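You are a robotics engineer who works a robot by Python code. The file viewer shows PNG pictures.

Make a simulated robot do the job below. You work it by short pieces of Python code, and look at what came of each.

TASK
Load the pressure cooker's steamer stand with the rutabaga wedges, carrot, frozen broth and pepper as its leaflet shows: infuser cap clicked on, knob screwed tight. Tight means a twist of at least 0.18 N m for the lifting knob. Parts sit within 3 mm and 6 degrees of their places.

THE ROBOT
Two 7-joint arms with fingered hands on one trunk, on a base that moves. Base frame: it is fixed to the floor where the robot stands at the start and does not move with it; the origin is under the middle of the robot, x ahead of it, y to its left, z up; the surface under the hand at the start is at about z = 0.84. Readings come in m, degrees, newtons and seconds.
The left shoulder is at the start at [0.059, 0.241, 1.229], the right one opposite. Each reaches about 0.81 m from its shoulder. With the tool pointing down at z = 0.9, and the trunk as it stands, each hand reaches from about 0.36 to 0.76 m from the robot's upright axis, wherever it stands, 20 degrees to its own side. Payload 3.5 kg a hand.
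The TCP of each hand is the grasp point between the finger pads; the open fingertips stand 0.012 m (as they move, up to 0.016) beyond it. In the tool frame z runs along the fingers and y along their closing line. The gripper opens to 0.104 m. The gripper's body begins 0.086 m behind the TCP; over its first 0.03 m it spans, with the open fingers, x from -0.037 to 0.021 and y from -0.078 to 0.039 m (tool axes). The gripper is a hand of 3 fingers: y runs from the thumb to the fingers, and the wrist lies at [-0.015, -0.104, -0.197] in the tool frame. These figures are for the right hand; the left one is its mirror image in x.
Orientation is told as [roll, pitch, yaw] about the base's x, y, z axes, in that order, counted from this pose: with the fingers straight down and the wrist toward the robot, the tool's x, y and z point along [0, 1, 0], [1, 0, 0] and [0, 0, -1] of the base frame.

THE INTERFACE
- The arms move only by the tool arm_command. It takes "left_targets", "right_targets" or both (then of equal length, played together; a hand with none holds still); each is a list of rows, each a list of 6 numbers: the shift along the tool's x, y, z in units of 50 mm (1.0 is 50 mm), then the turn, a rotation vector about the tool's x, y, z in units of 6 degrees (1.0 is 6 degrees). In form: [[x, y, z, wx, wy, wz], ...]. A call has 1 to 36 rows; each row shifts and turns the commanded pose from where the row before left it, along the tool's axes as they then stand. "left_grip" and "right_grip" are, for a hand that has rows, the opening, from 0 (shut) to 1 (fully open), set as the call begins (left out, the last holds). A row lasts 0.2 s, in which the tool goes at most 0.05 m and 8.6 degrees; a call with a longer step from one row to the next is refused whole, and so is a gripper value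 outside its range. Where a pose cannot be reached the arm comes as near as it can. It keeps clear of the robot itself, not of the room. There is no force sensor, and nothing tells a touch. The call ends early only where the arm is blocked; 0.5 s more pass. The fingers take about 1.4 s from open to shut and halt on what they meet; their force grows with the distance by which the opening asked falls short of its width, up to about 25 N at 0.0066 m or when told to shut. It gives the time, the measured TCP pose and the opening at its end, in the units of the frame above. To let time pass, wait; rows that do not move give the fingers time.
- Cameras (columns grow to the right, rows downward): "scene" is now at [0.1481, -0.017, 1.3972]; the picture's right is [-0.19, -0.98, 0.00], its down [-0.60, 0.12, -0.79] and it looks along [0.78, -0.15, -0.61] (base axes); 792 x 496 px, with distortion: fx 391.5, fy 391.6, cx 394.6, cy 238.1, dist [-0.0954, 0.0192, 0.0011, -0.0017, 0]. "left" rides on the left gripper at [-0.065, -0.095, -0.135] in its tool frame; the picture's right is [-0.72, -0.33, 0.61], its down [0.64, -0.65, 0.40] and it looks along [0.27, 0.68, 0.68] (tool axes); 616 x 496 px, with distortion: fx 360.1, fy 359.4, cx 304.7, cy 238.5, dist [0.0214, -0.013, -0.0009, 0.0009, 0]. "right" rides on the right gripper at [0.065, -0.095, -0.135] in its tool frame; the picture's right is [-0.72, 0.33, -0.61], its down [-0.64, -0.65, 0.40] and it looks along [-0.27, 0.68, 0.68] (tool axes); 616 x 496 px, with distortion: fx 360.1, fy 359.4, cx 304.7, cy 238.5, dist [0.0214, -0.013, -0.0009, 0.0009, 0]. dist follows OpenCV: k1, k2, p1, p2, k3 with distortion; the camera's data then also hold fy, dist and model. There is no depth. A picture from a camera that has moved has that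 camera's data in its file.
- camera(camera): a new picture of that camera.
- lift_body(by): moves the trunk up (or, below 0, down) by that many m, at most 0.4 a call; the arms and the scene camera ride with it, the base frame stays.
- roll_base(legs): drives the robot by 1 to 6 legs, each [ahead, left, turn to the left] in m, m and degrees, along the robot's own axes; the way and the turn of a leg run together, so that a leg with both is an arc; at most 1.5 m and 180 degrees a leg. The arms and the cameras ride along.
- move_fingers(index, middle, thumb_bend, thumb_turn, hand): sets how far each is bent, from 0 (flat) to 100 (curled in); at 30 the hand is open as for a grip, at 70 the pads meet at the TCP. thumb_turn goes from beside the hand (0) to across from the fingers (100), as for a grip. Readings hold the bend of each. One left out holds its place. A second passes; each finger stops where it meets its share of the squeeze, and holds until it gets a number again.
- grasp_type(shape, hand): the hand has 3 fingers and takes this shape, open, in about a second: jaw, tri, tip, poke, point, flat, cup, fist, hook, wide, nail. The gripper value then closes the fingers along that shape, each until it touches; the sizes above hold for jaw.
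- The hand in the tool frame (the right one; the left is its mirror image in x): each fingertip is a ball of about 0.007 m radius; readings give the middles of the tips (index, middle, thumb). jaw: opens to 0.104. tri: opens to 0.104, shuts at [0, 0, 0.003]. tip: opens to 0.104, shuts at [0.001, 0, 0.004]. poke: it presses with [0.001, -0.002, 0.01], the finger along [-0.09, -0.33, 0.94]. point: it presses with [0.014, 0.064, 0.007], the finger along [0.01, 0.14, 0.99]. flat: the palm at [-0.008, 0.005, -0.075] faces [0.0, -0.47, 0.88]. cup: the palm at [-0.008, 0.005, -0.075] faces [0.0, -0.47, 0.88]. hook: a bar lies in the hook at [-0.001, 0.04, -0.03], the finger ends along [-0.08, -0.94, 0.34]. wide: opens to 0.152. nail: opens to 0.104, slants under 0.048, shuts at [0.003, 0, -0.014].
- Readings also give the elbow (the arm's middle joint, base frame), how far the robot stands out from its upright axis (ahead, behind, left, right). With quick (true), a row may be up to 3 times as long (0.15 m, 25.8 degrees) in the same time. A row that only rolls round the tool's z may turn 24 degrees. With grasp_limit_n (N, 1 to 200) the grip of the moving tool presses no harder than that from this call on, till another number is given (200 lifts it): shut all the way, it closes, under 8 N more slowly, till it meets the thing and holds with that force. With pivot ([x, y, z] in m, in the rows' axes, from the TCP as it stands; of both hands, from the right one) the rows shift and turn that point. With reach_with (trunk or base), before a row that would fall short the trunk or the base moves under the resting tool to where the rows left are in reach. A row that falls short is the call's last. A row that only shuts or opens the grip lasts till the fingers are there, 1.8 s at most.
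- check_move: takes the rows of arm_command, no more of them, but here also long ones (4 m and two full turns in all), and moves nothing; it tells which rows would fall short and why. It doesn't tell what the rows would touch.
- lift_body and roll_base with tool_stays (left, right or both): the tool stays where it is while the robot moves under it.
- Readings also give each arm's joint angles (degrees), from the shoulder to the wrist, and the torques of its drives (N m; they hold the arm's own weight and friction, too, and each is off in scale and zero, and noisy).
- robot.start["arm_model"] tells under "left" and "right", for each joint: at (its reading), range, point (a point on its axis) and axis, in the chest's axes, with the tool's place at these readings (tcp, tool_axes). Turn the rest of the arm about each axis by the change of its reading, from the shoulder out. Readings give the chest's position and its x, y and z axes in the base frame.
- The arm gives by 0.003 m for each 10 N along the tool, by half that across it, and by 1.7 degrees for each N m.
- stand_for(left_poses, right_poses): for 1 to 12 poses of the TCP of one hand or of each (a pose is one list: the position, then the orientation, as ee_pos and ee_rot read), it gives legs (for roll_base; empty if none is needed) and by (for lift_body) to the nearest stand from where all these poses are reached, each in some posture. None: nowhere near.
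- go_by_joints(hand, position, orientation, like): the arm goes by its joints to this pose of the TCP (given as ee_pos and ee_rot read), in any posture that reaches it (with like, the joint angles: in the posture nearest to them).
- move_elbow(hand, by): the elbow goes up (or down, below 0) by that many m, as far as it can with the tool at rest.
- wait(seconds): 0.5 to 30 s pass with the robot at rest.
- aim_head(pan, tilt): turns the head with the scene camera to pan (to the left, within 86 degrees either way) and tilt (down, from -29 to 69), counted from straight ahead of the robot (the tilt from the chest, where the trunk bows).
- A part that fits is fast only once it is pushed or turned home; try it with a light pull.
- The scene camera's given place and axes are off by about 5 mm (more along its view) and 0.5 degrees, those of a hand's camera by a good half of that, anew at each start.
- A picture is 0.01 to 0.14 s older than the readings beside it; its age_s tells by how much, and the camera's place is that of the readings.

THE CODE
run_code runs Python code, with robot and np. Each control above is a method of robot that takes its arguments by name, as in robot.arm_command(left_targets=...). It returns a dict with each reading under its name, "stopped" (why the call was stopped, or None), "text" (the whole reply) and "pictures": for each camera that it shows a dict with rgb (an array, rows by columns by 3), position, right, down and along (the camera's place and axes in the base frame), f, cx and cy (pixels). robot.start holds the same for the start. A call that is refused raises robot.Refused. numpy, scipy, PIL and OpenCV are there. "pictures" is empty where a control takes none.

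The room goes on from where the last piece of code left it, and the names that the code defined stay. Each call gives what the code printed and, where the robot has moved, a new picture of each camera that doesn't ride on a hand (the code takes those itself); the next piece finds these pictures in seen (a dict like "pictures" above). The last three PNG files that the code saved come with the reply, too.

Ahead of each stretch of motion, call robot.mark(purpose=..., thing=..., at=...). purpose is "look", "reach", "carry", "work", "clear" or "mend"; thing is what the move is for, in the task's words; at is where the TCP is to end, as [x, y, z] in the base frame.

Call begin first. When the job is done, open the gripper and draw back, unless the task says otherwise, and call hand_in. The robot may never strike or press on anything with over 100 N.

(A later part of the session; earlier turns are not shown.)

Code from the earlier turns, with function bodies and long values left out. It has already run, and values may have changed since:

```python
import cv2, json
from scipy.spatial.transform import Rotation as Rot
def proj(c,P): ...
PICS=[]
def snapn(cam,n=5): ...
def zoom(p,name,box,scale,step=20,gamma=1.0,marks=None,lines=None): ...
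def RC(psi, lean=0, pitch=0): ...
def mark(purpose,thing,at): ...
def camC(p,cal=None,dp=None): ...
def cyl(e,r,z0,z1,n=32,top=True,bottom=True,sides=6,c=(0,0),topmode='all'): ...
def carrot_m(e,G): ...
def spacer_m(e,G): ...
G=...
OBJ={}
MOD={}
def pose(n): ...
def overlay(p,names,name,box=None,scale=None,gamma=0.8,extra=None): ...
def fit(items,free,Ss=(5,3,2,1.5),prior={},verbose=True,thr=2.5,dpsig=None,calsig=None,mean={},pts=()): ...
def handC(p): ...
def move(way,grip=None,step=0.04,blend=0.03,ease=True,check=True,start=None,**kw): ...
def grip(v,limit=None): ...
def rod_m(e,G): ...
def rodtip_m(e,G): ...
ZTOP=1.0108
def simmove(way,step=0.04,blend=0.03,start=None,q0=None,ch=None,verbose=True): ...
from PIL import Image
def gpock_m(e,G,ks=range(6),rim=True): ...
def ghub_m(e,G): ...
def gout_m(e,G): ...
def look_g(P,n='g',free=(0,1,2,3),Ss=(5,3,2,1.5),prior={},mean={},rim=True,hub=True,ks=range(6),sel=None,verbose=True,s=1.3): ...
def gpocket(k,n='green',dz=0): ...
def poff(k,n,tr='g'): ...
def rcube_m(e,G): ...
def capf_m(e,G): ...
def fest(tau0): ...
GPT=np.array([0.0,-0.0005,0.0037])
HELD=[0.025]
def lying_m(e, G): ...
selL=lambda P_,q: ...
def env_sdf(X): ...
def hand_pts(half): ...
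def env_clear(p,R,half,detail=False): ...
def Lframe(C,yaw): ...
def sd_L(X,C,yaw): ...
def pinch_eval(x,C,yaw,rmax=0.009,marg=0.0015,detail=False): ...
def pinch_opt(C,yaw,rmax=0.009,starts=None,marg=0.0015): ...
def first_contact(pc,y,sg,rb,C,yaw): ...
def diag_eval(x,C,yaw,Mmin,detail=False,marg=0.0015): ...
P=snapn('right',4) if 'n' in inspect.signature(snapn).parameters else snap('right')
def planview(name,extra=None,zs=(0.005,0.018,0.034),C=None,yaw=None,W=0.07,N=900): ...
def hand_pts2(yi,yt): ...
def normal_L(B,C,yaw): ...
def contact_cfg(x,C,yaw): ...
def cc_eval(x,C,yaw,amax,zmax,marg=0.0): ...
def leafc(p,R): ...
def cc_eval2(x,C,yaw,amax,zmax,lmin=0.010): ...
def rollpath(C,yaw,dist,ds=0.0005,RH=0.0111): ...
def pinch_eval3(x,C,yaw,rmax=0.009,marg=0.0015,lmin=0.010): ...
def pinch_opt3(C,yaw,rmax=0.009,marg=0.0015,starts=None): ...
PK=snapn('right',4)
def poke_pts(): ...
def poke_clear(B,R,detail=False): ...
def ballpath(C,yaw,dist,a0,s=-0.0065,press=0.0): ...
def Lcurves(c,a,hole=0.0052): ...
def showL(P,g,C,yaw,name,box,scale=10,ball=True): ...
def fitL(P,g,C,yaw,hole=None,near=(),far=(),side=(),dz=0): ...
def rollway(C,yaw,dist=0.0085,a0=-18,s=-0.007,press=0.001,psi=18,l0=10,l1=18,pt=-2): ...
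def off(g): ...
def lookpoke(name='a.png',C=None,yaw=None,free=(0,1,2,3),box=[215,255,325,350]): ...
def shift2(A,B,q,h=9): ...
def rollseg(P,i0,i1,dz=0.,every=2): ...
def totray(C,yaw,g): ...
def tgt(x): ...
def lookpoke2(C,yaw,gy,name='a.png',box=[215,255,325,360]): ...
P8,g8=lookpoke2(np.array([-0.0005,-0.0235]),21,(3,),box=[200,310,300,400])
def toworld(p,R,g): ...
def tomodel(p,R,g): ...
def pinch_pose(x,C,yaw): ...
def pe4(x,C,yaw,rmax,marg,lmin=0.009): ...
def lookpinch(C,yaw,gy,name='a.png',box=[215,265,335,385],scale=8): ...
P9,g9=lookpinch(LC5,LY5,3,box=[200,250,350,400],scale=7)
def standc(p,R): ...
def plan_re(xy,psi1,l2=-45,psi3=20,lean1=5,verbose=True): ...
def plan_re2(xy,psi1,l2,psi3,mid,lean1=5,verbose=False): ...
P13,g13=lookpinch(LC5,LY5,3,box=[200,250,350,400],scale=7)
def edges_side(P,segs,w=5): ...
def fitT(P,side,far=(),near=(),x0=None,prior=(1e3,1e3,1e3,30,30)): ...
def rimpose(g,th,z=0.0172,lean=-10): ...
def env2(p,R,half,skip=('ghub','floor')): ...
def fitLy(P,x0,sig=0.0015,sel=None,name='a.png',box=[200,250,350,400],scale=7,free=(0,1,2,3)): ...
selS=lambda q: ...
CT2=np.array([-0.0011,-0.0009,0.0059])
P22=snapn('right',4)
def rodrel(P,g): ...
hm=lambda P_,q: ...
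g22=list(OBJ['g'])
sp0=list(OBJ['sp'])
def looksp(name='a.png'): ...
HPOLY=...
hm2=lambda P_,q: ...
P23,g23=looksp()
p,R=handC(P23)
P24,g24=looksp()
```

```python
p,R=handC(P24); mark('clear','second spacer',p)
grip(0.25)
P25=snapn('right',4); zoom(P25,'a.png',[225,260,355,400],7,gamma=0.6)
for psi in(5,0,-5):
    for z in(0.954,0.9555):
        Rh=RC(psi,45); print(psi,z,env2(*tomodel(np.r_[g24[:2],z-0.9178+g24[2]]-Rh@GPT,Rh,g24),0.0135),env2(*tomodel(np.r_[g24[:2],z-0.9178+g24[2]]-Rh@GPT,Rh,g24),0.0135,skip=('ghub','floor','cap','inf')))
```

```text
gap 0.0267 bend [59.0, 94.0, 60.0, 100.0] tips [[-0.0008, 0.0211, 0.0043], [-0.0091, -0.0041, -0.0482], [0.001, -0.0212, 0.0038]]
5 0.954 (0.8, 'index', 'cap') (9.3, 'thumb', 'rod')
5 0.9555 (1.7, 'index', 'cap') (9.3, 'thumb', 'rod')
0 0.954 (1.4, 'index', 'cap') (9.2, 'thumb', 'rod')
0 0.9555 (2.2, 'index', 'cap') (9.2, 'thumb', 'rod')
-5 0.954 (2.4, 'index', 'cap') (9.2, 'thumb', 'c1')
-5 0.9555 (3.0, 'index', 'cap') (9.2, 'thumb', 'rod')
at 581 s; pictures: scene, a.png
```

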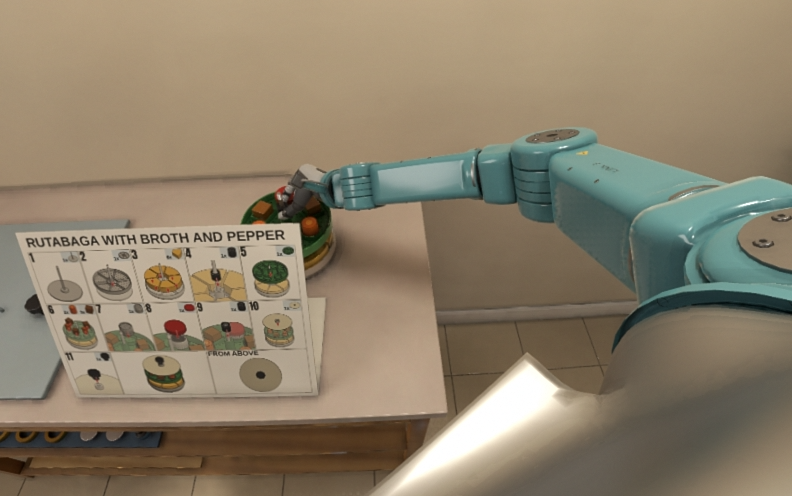

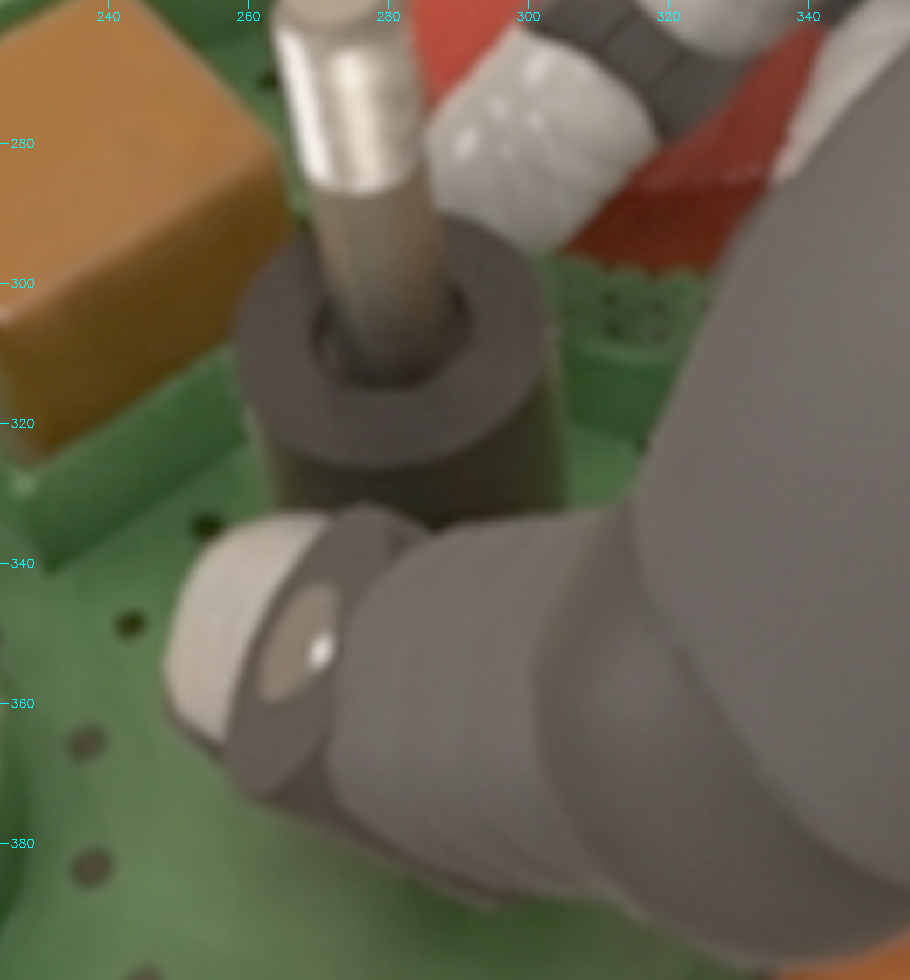

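```python
OBJ['g']=list(g24); look_g(P25,'g',free=range(6),Ss=(4,2.5,1.5),prior={('g',0):0.003,('g',1):0.003,('g',4):0.3,('g',5):0.3,('g',3):2},sel=hm2); g25=list(OBJ['g'])
Rh=RC(-2,45); ph=np.r_[g25[0]-0.001,g25[1],g25[2]+0.0368]-Rh@GPT; mark('mend','green tray',ph)
p,R=handC(P25); print(((p+R@GPT-np.array(g25[:3]))*1000).round(1)); simmove([(ph,Rh)],start=(p,R))
move([(ph+[0,0,0.007],Rh),(ph,Rh)],step=0.006,blend=0.003,start=(p,R))
def lookg(gy=3.,name='a.png'):
    P=snapn('right',4); OBJ['g']=[0.6545,0.245,0.9175,float(gy),0.,0.]
    look_g(P,'g',free=range(6),Ss=(6,4,2.5,1.5),prior={('g',0):0.003,('g',1):0.003,('g',4):1,('g',5):1,('g',3):4},sel=hm2); g=list(OBJ['g']); p,R=handC(P)
    print('pinch minus tray',((p+R@GPT-np.array(g[:3]))*1000).round(1)); overlay(P,[('g',gpock_m),('g',gout_m)],name,box=[90,200,490,496],scale=3,gamma=0.7); return P,g
P26,g26=lookg()
```

```text
g0=654.22(0.14) g1=245.72(0.14) g2=916.50(0.29) g3=3.11(0.17) g4=-0.08(0.22) g5=0.30(0.18)
  n,med 246r:g:16:0.10 246:g:26:0.09 246:g:0:-1.00
[ 0.5 -1.7 52.6]
sim q [ 52.  36. -76.  70.   7. -29. 129.] err 0.0000 margin 43 (j7) leaf 0.029 wall 0.182 q2max 38 dq 4 elb [ 0.43 -0.13  1.2 ]
rows 10 err mm [-0.3 -0.1 -0.5] (reading [0.4 0.2 0.2] ) deg [-0.18 -0.11 -0.05] gap 0.0255 elbow [ 0.432 -0.133  1.2  ] q [53.0, 36.0, -78.2, 69.8, 6.5, -29.1, 130.5]
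g0=654.51(0.16) g1=245.79(0.22) g2=916.49(0.41) g3=2.98(0.13) g4=-0.12(0.32) g5=0.18(0.18)
  n,med 247r:g:16:0.20 247:g:23:0.12 247:g:0:-1.00
pinch minus tray [-1.6 -0.1 36.3]
at 584 s; pictures: scene, a.png
```

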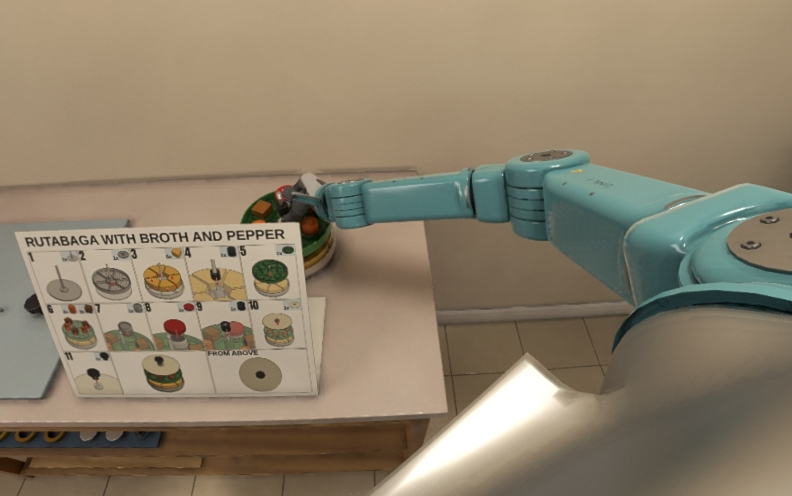

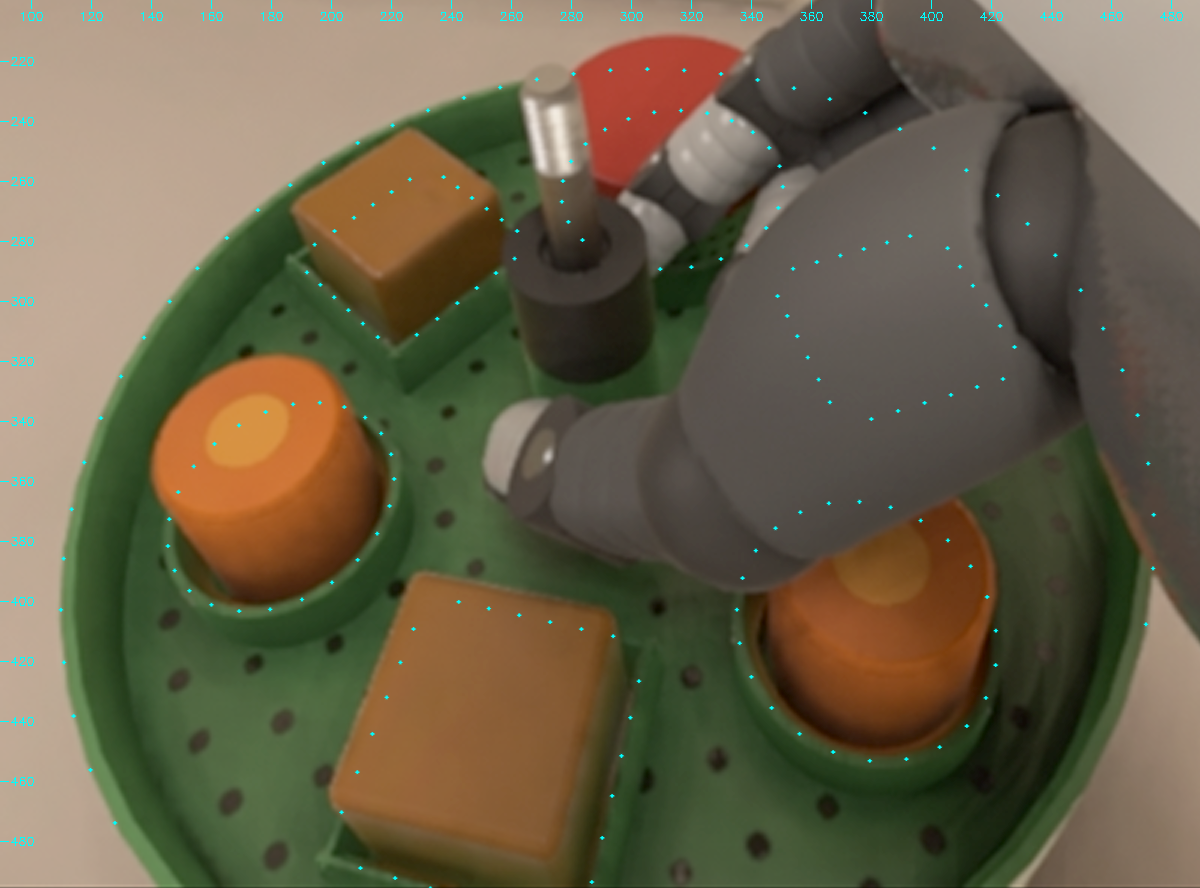

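```python
grip(0,5)
P27,g27=lookg(name=None)
def turnabout(P,c,deg,n=3):
    p,R=handC(P); out=[]
    for a in np.linspace(0,deg,n+1)[1:]:
        Z=Rot.from_euler('z',a,degrees=True).as_matrix(); out.append((np.r_[c[:2],0]+Z@(p-np.r_[c[:2],0]),Z@R))
    return out
d=8.8-g27[3]; print(d)
if abs(d)<10: move(turnabout(P27,np.array(g27),d,1),step=0.01,start=handC(P27))
P28,g28=lookg(8.5)
```

```text
gap 0.0149 bend [63.0, 95.0, 64.0, 100.0] tips [[-0.0001, 0.0152, 0.0039], [-0.0095, -0.004, -0.0507], [-0.0004, -0.0144, 0.0031]]
g0=653.97(0.18) g1=245.43(0.24) g2=916.75(0.53) g3=6.28(0.24) g4=-0.31(0.42) g5=0.34(0.22)
  n,med 248r:g:17:0.26 248:g:23:0.19 248:g:0:-1.00
pinch minus tray [-1.   0.3 36. ]
2.52314406346066
rows 3 err mm [-1.2  0.2  0.7] (reading [0.4 0.7 2.7] ) deg [ 0.06 -0.02 -0.4 ] gap 0.0146 elbow [ 0.44  -0.134  1.201] q [54.1, 36.3, -79.5, 68.9, 8.4, -26.3, 128.5]
g0=652.76(0.15) g1=245.18(0.25) g2=916.38(0.40) g3=9.89(0.18) g4=0.13(0.30) g5=0.35(0.20)
  n,med 249r:g:12:0.17 249:g:24:0.15 249:g:0:-1.00
pinch minus tray [-0.9  0.7 37. ]
at 586 s; pictures: scene, a.png
```

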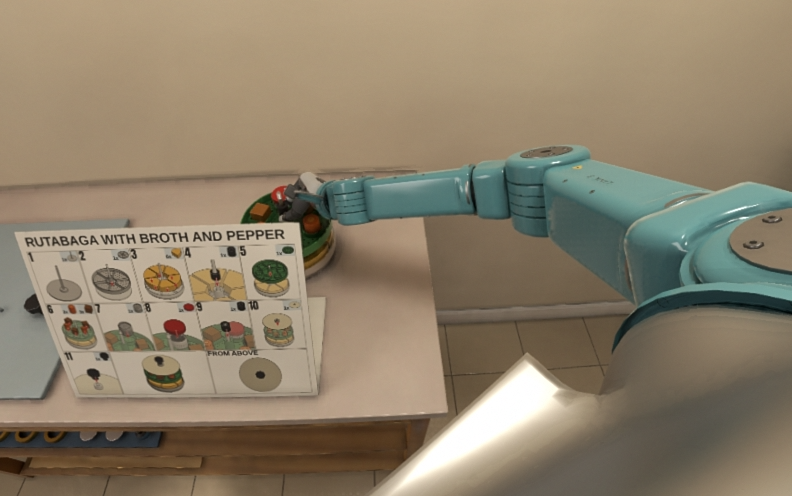

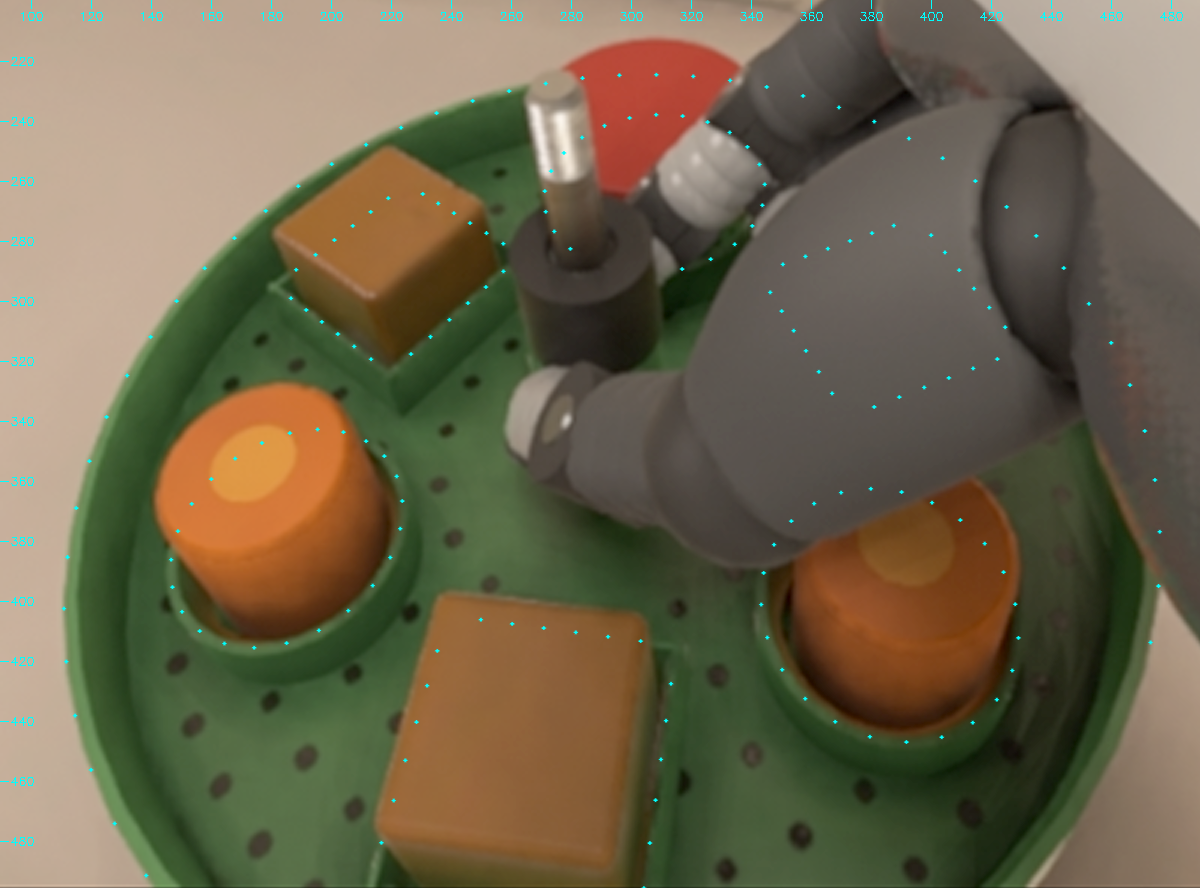

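```python
Ru=RC(15,25); pu=np.array([0.66,0.225,1.06]); mark('clear','green tray',pu)
grip(0.25)
p,R=handC(P28); way=[(p+[0,-0.004,0.02],R),(p+[0,-0.02,0.06],R),(pu,Ru)]; simmove(way,start=(p,R))
move(way,step=0.03,blend=0.015,start=(p,R))
P29=snapn('right',5); Image.fromarray(P29['rgb']).resize((1232,992),Image.BICUBIC).save('b.png')
```

```text
gap 0.0266 bend [59.0, 94.0, 60.0, 100.0] tips [[0.0, 0.0198, 0.0049], [-0.0087, -0.0045, -0.0488], [0.0003, -0.0206, 0.0025]]
sim q [ 83.  43. -99.  79.  54. -38.  85.] err 0.0000 margin 43 (j7) leaf 0.029 wall 0.177 q2max 46 dq 9 elb [ 0.48 -0.14  1.31]
rows 8 err mm [ 1.  -3.2  1.1] (reading [ 3.6 -1.4  0.4] ) deg [0.05 0.37 0.28] gap 0.0256 elbow [ 0.48  -0.141  1.317] q [83.0, 43.0, -99.9, 78.5, 55.3, -36.9, 84.2]
at 590 s; pictures: scene, b.png
```

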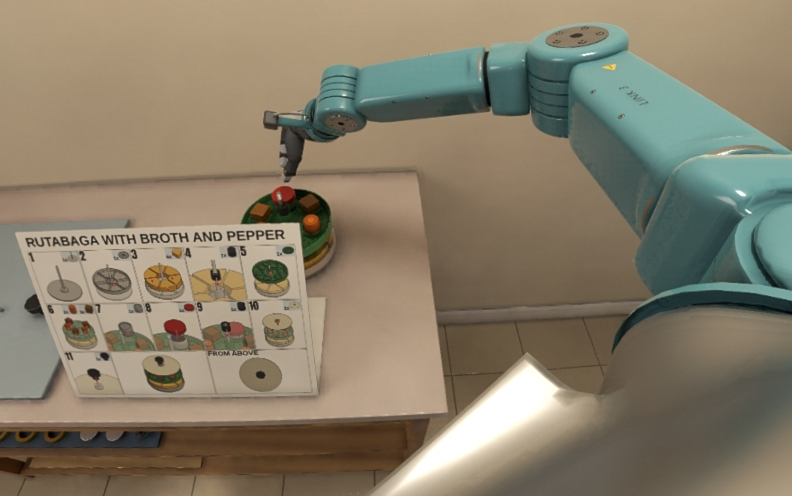

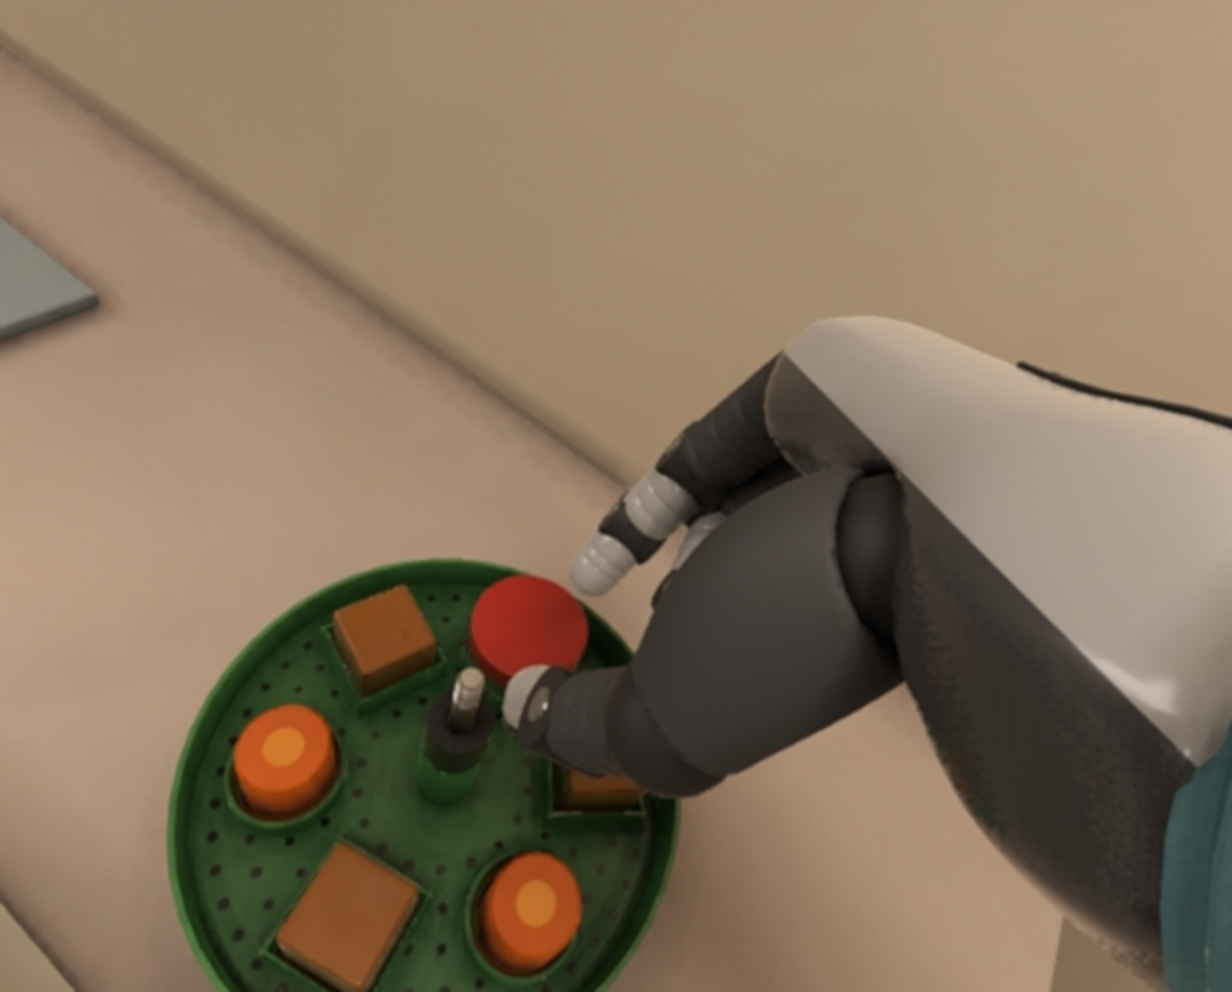

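```python
HP2=np.array([(248,340),(256,328),(280,280),(310,245),(380,175),(420,155),(616,200),(616,496),(500,440),(450,340),(362,400),(330,402),(258,380)],np.float32)
def mk(poly): return lambda P_,q:np.array([cv2.pointPolygonTest(poly,(float(a),float(b)),True)<-2 for a,b in q])&(q[:,1]<492)
def checkall(P,gy,poly,which,name,box,scale):
    sel=mk(poly); OBJ['g']=[0.6545,0.245,0.9175,float(gy),0.,0.]
    look_g(P,'g',free=range(6),Ss=(6,4,2.5,1.5),prior={('g',0):0.003,('g',1):0.003,('g',4):0.3,('g',5):0.3,('g',3):4},sel=sel,hub=False); L=[]
    for n,k in which:
        mod=capf_m if n=='cap' else rcube_m if n[0]=='c' else carrot_m; o=gpocket(k,'g',0.026 if n=='cap' else 0); nn='x'+n; OBJ[nn]=list(o); MOD[nn]=mod
        fr=[(nn,0),(nn,1)]+([(nn,3)] if mod is rcube_m else [])
        fit([(P,nn,mod,sel)],fr,Ss=(5,3,2,1.5),prior={(nn,0):0.004,(nn,1):0.004,(nn,3):5},verbose=False); poff(k,nn); L.append((nn,mod))
    overlay(P,L+[('g',gpock_m)],name,box=box,scale=scale,gamma=0.7)
ALL=[('cap',0),('c2',1),('k1',2),('c1',3),('k2',4),('c3',5)]
checkall(P29,10,HP2,ALL,'a.png',[80,270,350,496],4.4); g29=list(OBJ['g'])
checkall(P22,3,HPOLY,ALL[1:],'b.png',[160,270,450,496],4)
checkall(PK,8.5,np.array([(268,320),(300,250),(380,175),(616,200),(616,496),(450,340),(350,390),(320,402),(290,385)],np.float32),ALL[1:],None,[80,270,350,496],4)
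checkall(P,8.5,HP2*[1,1]-np.array([0,18],np.float32) if False else np.array([(258,330),(275,295),(310,245),(380,175),(616,200),(616,496),(450,340),(360,375),(335,380),(262,348)],np.float32),ALL[5:],None,[80,270,350,496],4) if 'rgb' in P else None
```

```text
g0=653.89(0.10) g1=244.66(0.12) g2=916.98(0.32) g3=9.89(0.13) g4=-0.14(0.24) g5=0.08(0.21)
  n,med 250r:g:24:0.13 250:g:31:0.10
  xcap in pocket 0: radial, tangential, height mm [-0.5  0.4 26. ] tilt 0.0 yaw 0.0
  xc2 in pocket 1: radial, tangential, height mm [ 0.2 -0.2  0. ] tilt 0.0 yaw 1.7
  xk1 in pocket 2: radial, tangential, height mm [-0.3 -0.7  0. ] tilt 0.0 yaw 0.0
  xc1 in pocket 3: radial, tangential, height mm [ 0.2 -0.2  0. ] tilt 0.0 yaw 2.3
  xk2 in pocket 4: radial, tangential, height mm [ 1.3  0.5 -0. ] tilt 0.0 yaw 0.0
  xc3 in pocket 5: radial, tangential, height mm [0.8 1.1 0. ] tilt 0.0 yaw -2.0
g0=653.56(0.12) g1=245.33(0.13) g2=916.44(0.30) g3=2.90(0.13) g4=-0.01(0.20) g5=0.16(0.24)
  n,med 243r:g:21:0.14 243:g:22:0.18
  xc2 in pocket 1: radial, tangential, height mm [ 0.3  1.1 -0. ] tilt 0.0 yaw -1.1
  xk1 in pocket 2: radial, tangential, height mm [ 0. -1.  0.] tilt 0.0 yaw 0.0
  xc1 in pocket 3: radial, tangential, height mm [-0.9 -0.2  0. ] tilt 0.0 yaw 0.3
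  xk2 in pocket 4: radial, tangential, height mm [0.7 0.8 0. ] tilt 0.0 yaw 0.0
  xc3 in pocket 5: radial, tangential, height mm [-0.3  2.   0. ] tilt 0.0 yaw -0.0
g0=654.89(0.13) g1=245.84(0.09) g2=917.07(0.29) g3=8.64(0.13) g4=-0.19(0.21) g5=0.27(0.25)
  n,med 221r:g:39:0.44 221:g:25:0.16
  xc2 in pocket 1: radial, tangential, height mm [ 0.4 -0.7  0. ] tilt 0.0 yaw 0.1
  xk1 in pocket 2: radial, tangential, height mm [-1.  -0.3  0. ] tilt 0.0 yaw 0.0
  xc1 in pocket 3: radial, tangential, height mm [-1.  -0.4  0. ] tilt 0.0 yaw 0.6
  xk2 in pocket 4: radial, tangential, height mm [ 1.3  0.9 -0. ] tilt 0.0 yaw 0.0
  xc3 in pocket 5: radial, tangential, height mm [1.9 0.4 0. ] tilt 0.0 yaw 0.6
g0=655.00(0.14) g1=245.81(0.09) g2=917.06(0.28) g3=8.62(0.12) g4=-0.18(0.20) g5=0.27(0.24)
  n,med 219r:g:36:0.31 219:g:27:0.15
  xc3 in pocket 5: radial, tangential, height mm [1.7 0.4 0. ] tilt 0.0 yaw -0.4
at 590 s; pictures: a.png, b.png
```

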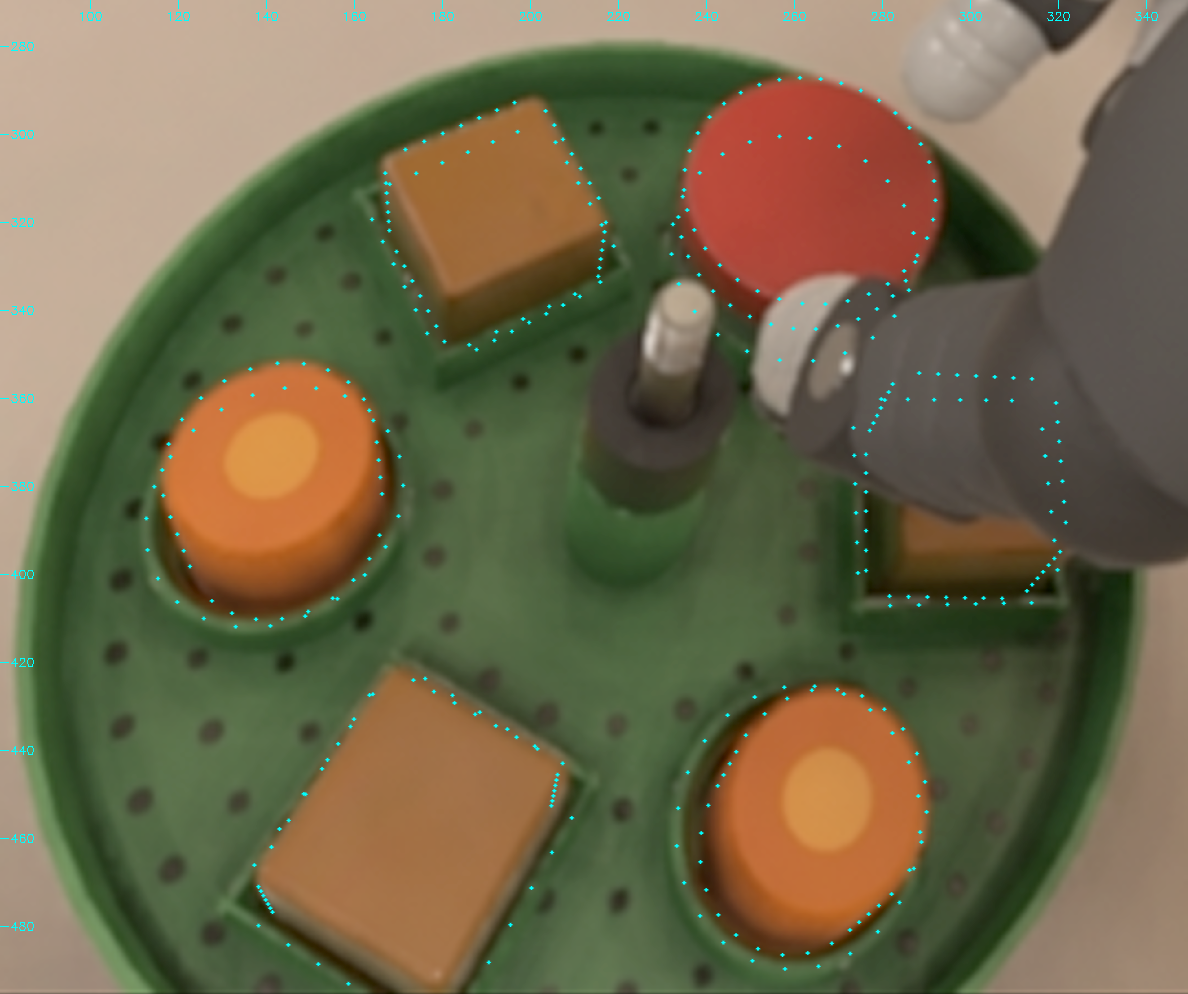

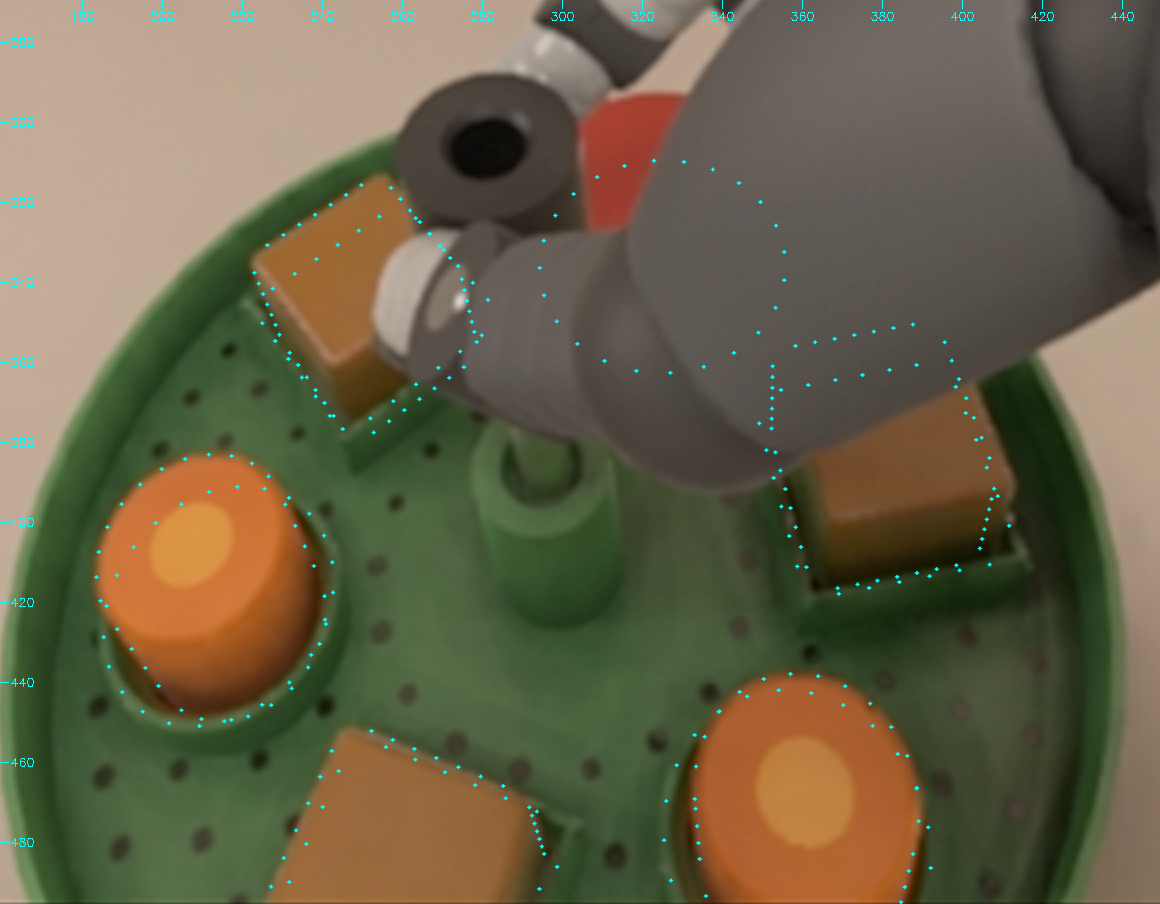

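```python
zoom(P22,'a.png',[345,355,430,435],12,gamma=0.5); zoom(P,'b.png',[260,360,340,440],12,gamma=0.5)
print({k:round(v,4) for k,v in G.items() if k.startswith(('c_','gp','gs','gw'))})
```

```text
{'c_a': 0.0291, 'c_h': 0.0305, 'gs_c': 0.0561, 'gs_r': 0.0189, 'gs_h': 0.016, 'c_r': 0.0017, 'c_A': 0.0291, 'c_H': 0.0305}
at 590 s; pictures: a.png, b.png
```

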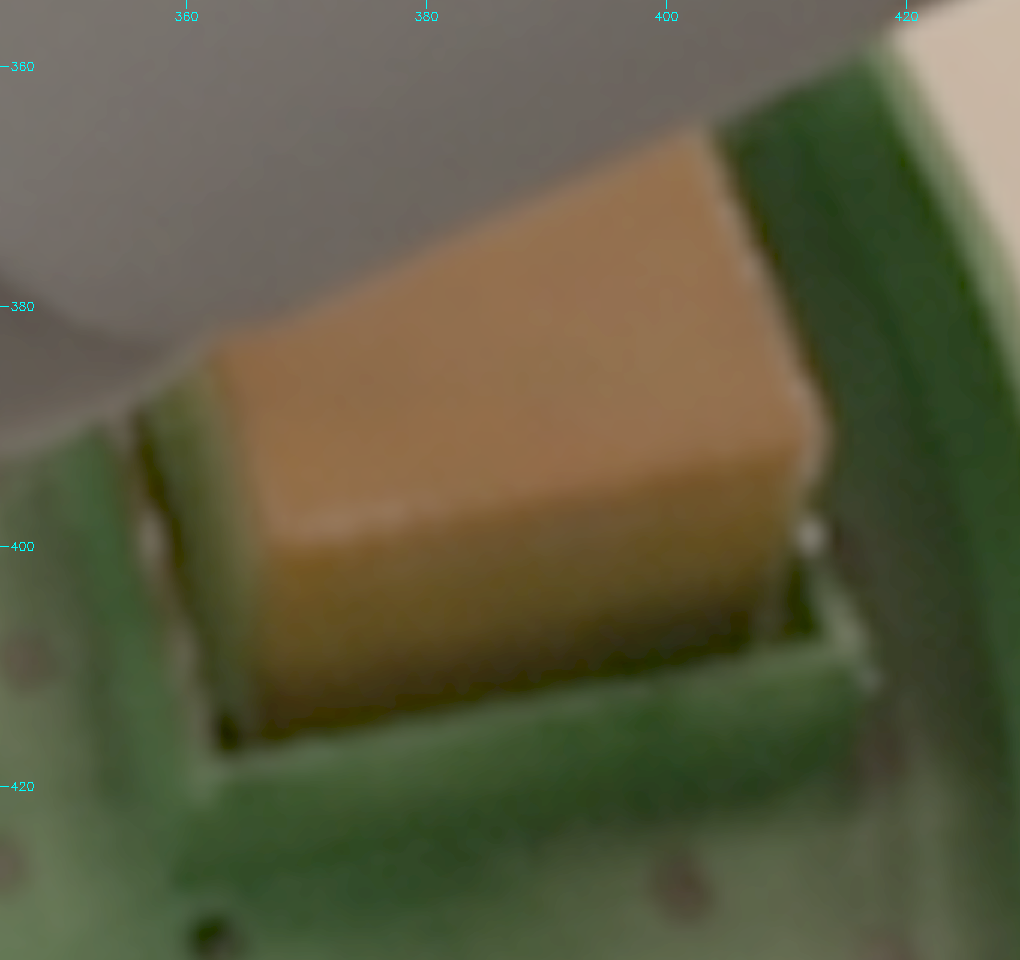

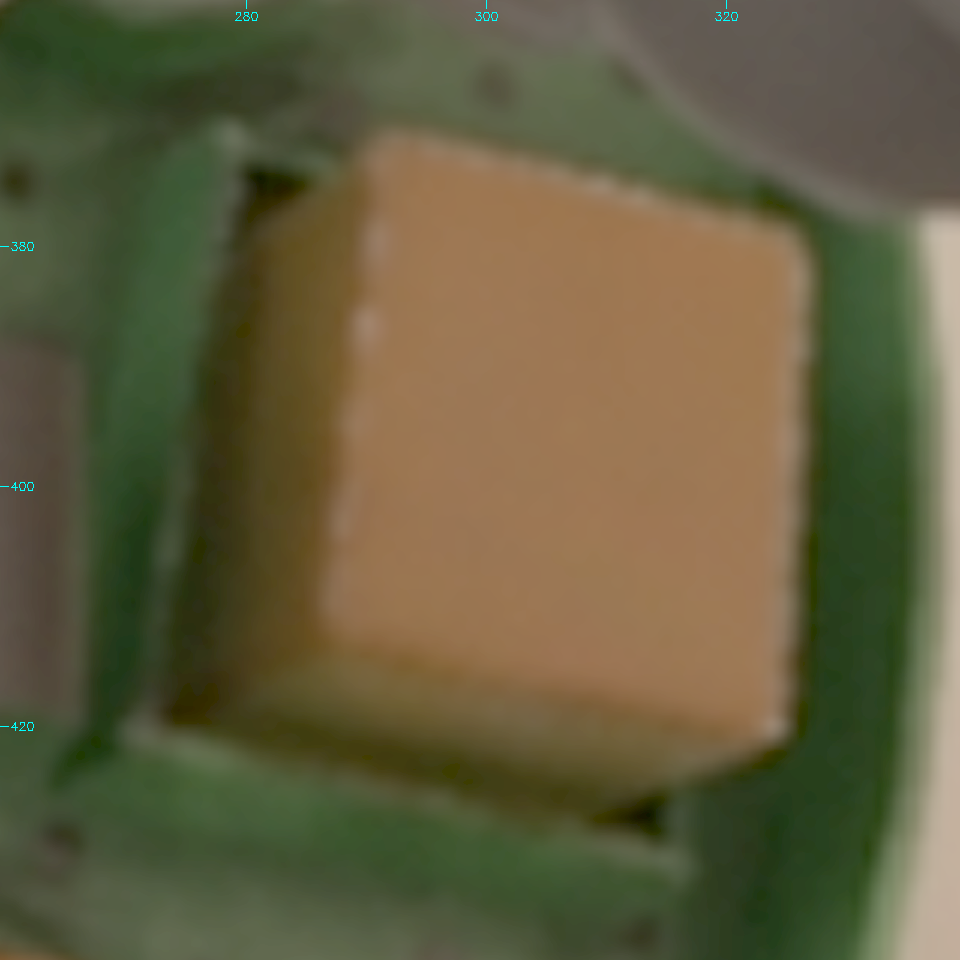

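```python
def bestviews(X,n=6,maxid=None,rmin=0.0):
    out=[]
    for p_ in PICS:
        try: c=camC(p_)
        except Exception: continue
        d=X-c['position']; z=d@c['along']
        if z<0.05: continue
        q=proj(c,X[None])[0]; h,w=p_['rgb'].shape[:2]
        if 15<q[0]<w-15 and 15<q[1]<h-15 and abs(d@c['right'])/z<1.1 and abs(d@c['down'])/z<0.8:
            if p_['cam']=='right' and cv2.pointPolygonTest(HPOLY,(float(q[0]),float(q[1])),True)>-8: continue
            out.append((np.linalg.norm(d),p_['id'],p_['cam'],q,np.degrees(np.arcsin(-d[2]/np.linalg.norm(d)))))
    out.sort(key=lambda z:z[0]); return out
def sheet(X,views,name,half=0.035,px=300):
    ims=[]
    for d,i,cam,q,el in views:
        p_=[x for x in PICS if x['id']==i][0]; h=half*p_['f']/d; M=np.array([[px/(2*h),0,px/2-q[0]*px/(2*h)],[0,px/(2*h),px/2-q[1]*px/(2*h)]]); im=cv2.warpAffine(p_['rgb'],M,(px,px),flags=cv2.INTER_CUBIC)
        im=(255*(im/255.)**0.7).astype(np.uint8); cv2.putText(im,'%d %s d%.2f e%d'%(i,cam[0],d,el),(4,14),0,0.45,(0,255,255),1); ims.append(im)
    while len(ims)%4: ims.append(np.zeros_like(ims[0]))
    Image.fromarray(np.vstack([np.hstack(ims[i:i+4]) for i in range(0,len(ims),4)])).save(name)
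XL=np.array([0.666,1.160,0.862]); V=bestviews(XL); print(len(V)); sheet(XL,V[:24:2],'a.png',half=0.05)
XK=np.array([0.5154,0.734,0.87]); V=bestviews(XK); print(len(V)); sheet(XK,V[:36:3],'b.png',half=0.04)
print({k:round(v,4) for k,v in G.items() if k.startswith(('l_','n_'))})
```

```text
48
59
{'l_R': 0.0899, 'l_t': 0.0018, 'n_r': 0.0192, 'n_z': 0.0165, 'n_h': 0.033}
at 590 s; pictures: a.png, b.png
```

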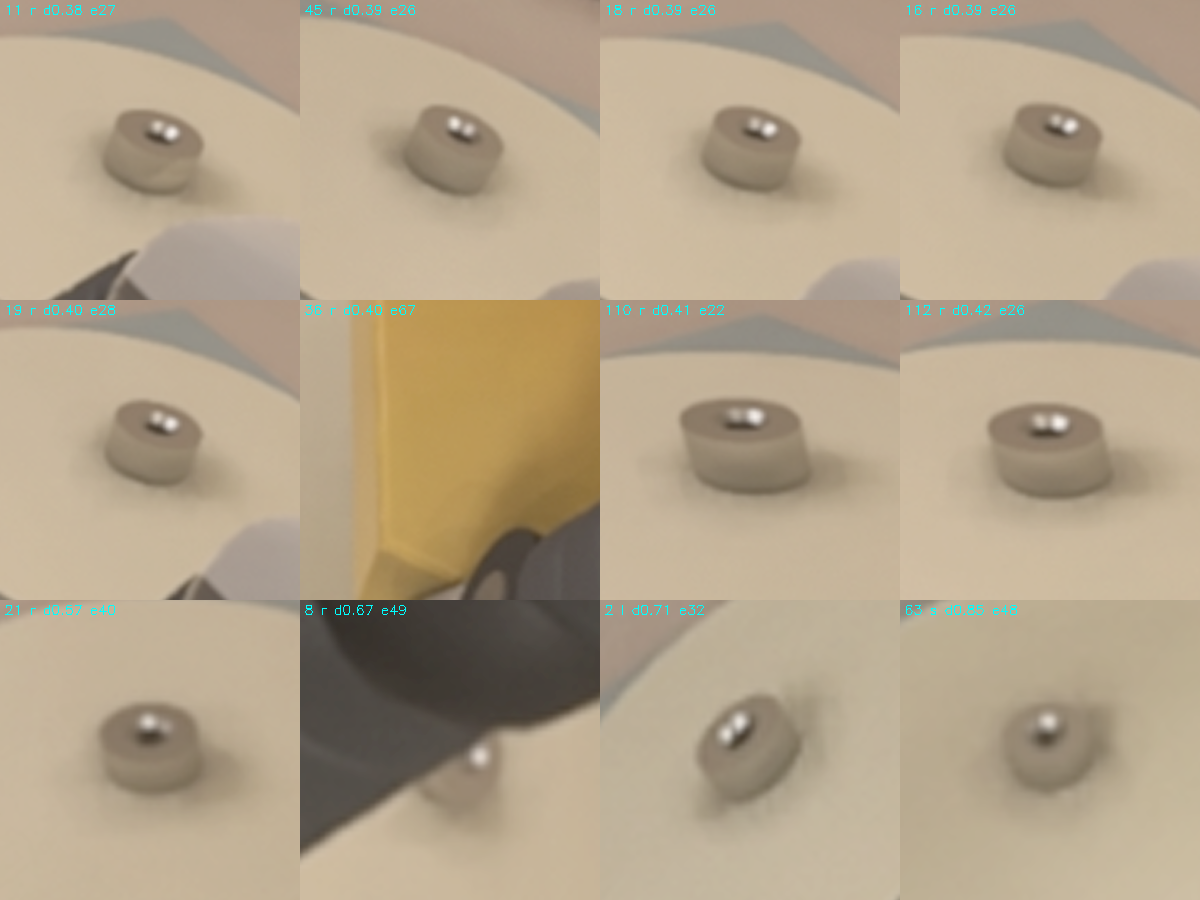

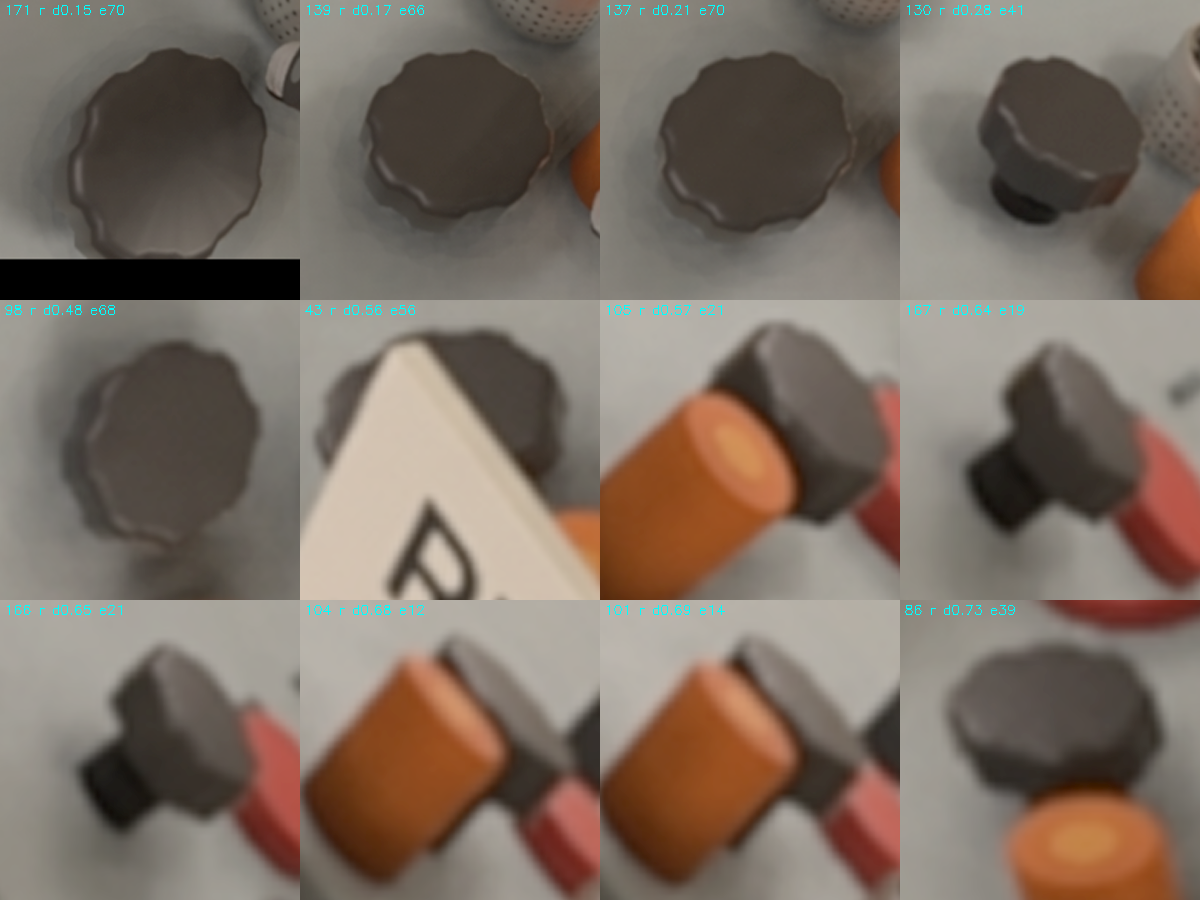

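```python
PID={x['id']:x for x in PICS}
G.update(lh_r=0.014,lh_h=0.016)
def lhub_m(e,G): return cyl(e,G['lh_r'],G['l_t'],G['lh_h'],24,sides=3)
print(pose('lid'),pose('knob'))
for i in(11,45,18,19,110,112,21):
    p_=PID[i]; OBJ['lh']=[0.666,1.160,0.8515,0.,0.,0.]; MOD['lh']=lhub_m; G.update(lh_r=0.014,lh_h=0.016)
    fit([(p_,'lh',lhub_m)],[('lh',0),('lh',1)],Ss=(6,4,2.5),verbose=False)
    fit([(p_,'lh',lhub_m)],[('lh',0),('lh',1),'lh_r','lh_h'],Ss=(3,2,1.5),prior={'lh_r':0.003,'lh_h':0.003})
    if i in(18,110): overlay(p_,['lh'],'a.png' if i==18 else 'b.png',scale=14)
```

```text
[0.666  1.1602 0.8515 0.    ] [0.5154 0.7341 0.8515 0.    ]
lh0=669.63(0.41) lh1=1163.00(0.33) lh_r=13.98(0.17) lh_h=15.25(0.32)
  n,med 11:lh:40:0.11
lh0=670.32(0.51) lh1=1158.58(0.18) lh_r=14.17(0.18) lh_h=15.09(0.35)
  n,med 45:lh:40:0.09
lh0=669.46(0.41) lh1=1163.13(0.37) lh_r=14.01(0.18) lh_h=15.23(0.33)
  n,med 18:lh:41:0.09
lh0=672.09(0.42) lh1=1165.48(0.37) lh_r=14.08(0.18) lh_h=15.37(0.35)
  n,med 19:lh:41:0.10
lh0=670.25(0.33) lh1=1165.73(0.38) lh_r=14.05(0.14) lh_h=15.29(0.23)
  n,med 110:lh:41:0.12
lh0=668.36(0.32) lh1=1162.32(0.37) lh_r=13.90(0.14) lh_h=15.31(0.27)
  n,med 112:lh:41:0.11
lh0=667.11(0.23) lh1=1162.44(0.58) lh_r=13.85(0.21) lh_h=15.42(0.64)
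  n,med 21:lh:39:0.11
at 590 s; pictures: a.png, b.png
```

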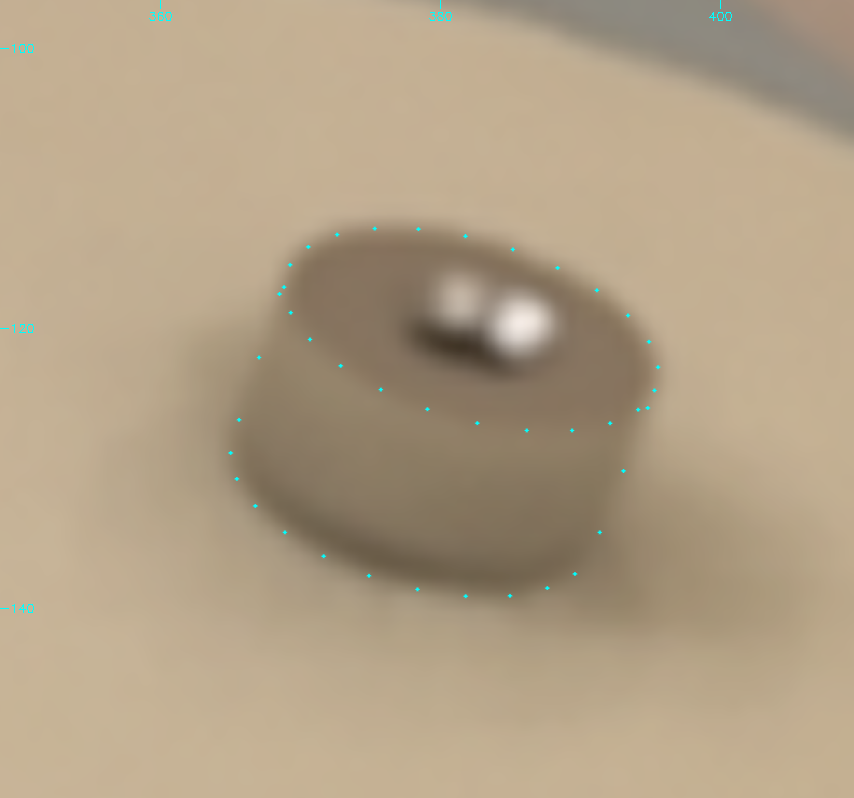

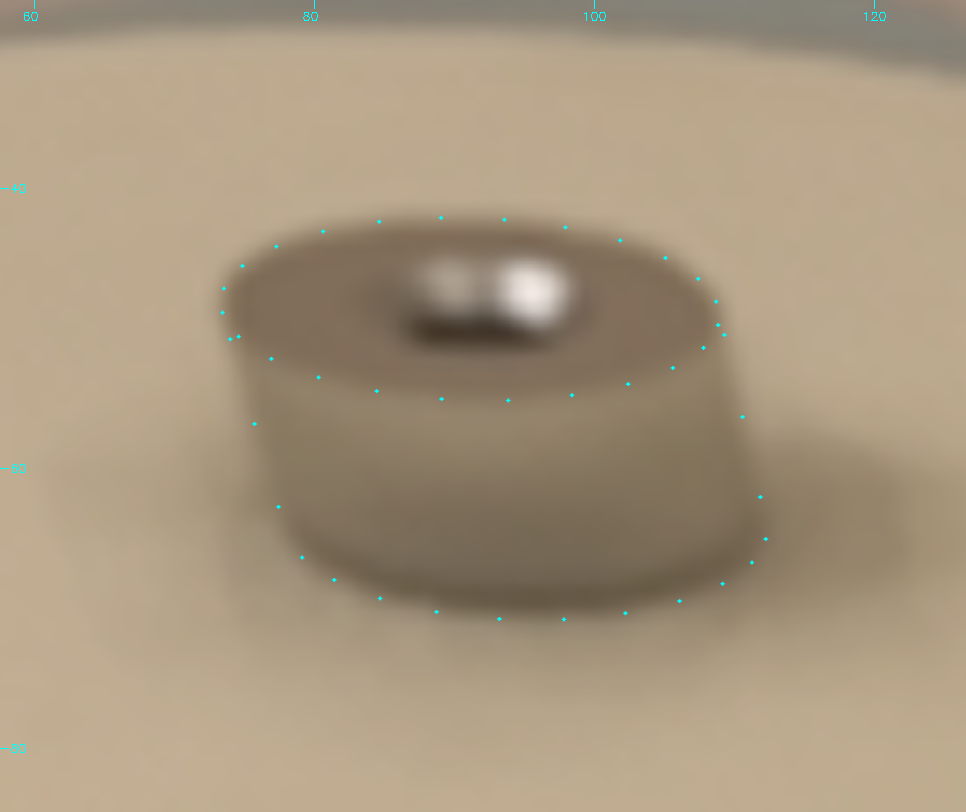

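```python
G.update(lh_r=0.014,lh_h=0.0153); OBJ['lid']=[0.669,1.163,np.nan,0.0]
print(HELD); 
for n in('S3_','S5','C4','C5','C6'): v=globals()[n]; print(n,len(v),v[:40])
```

```text
[0.025]
S3_ 3 [('s', 0), ('s', 1), ('s', 2)]
S5 5 [('s', 0), ('s', 1), ('s', 2), ('s', 4), ('s', 5)]
C4 4 [('c', 0), ('c', 1), ('c', 2), ('c', 3)]
C5 5 [('c', 0), ('c', 1), ('c', 2), ('c', 4), ('c', 5)]
C6 6 [('c', 0), ('c', 1), ('c', 2), ('c', 3), ('c', 4), ('c', 5)]
at 590 s; pictures: none, as the robot has not moved
```

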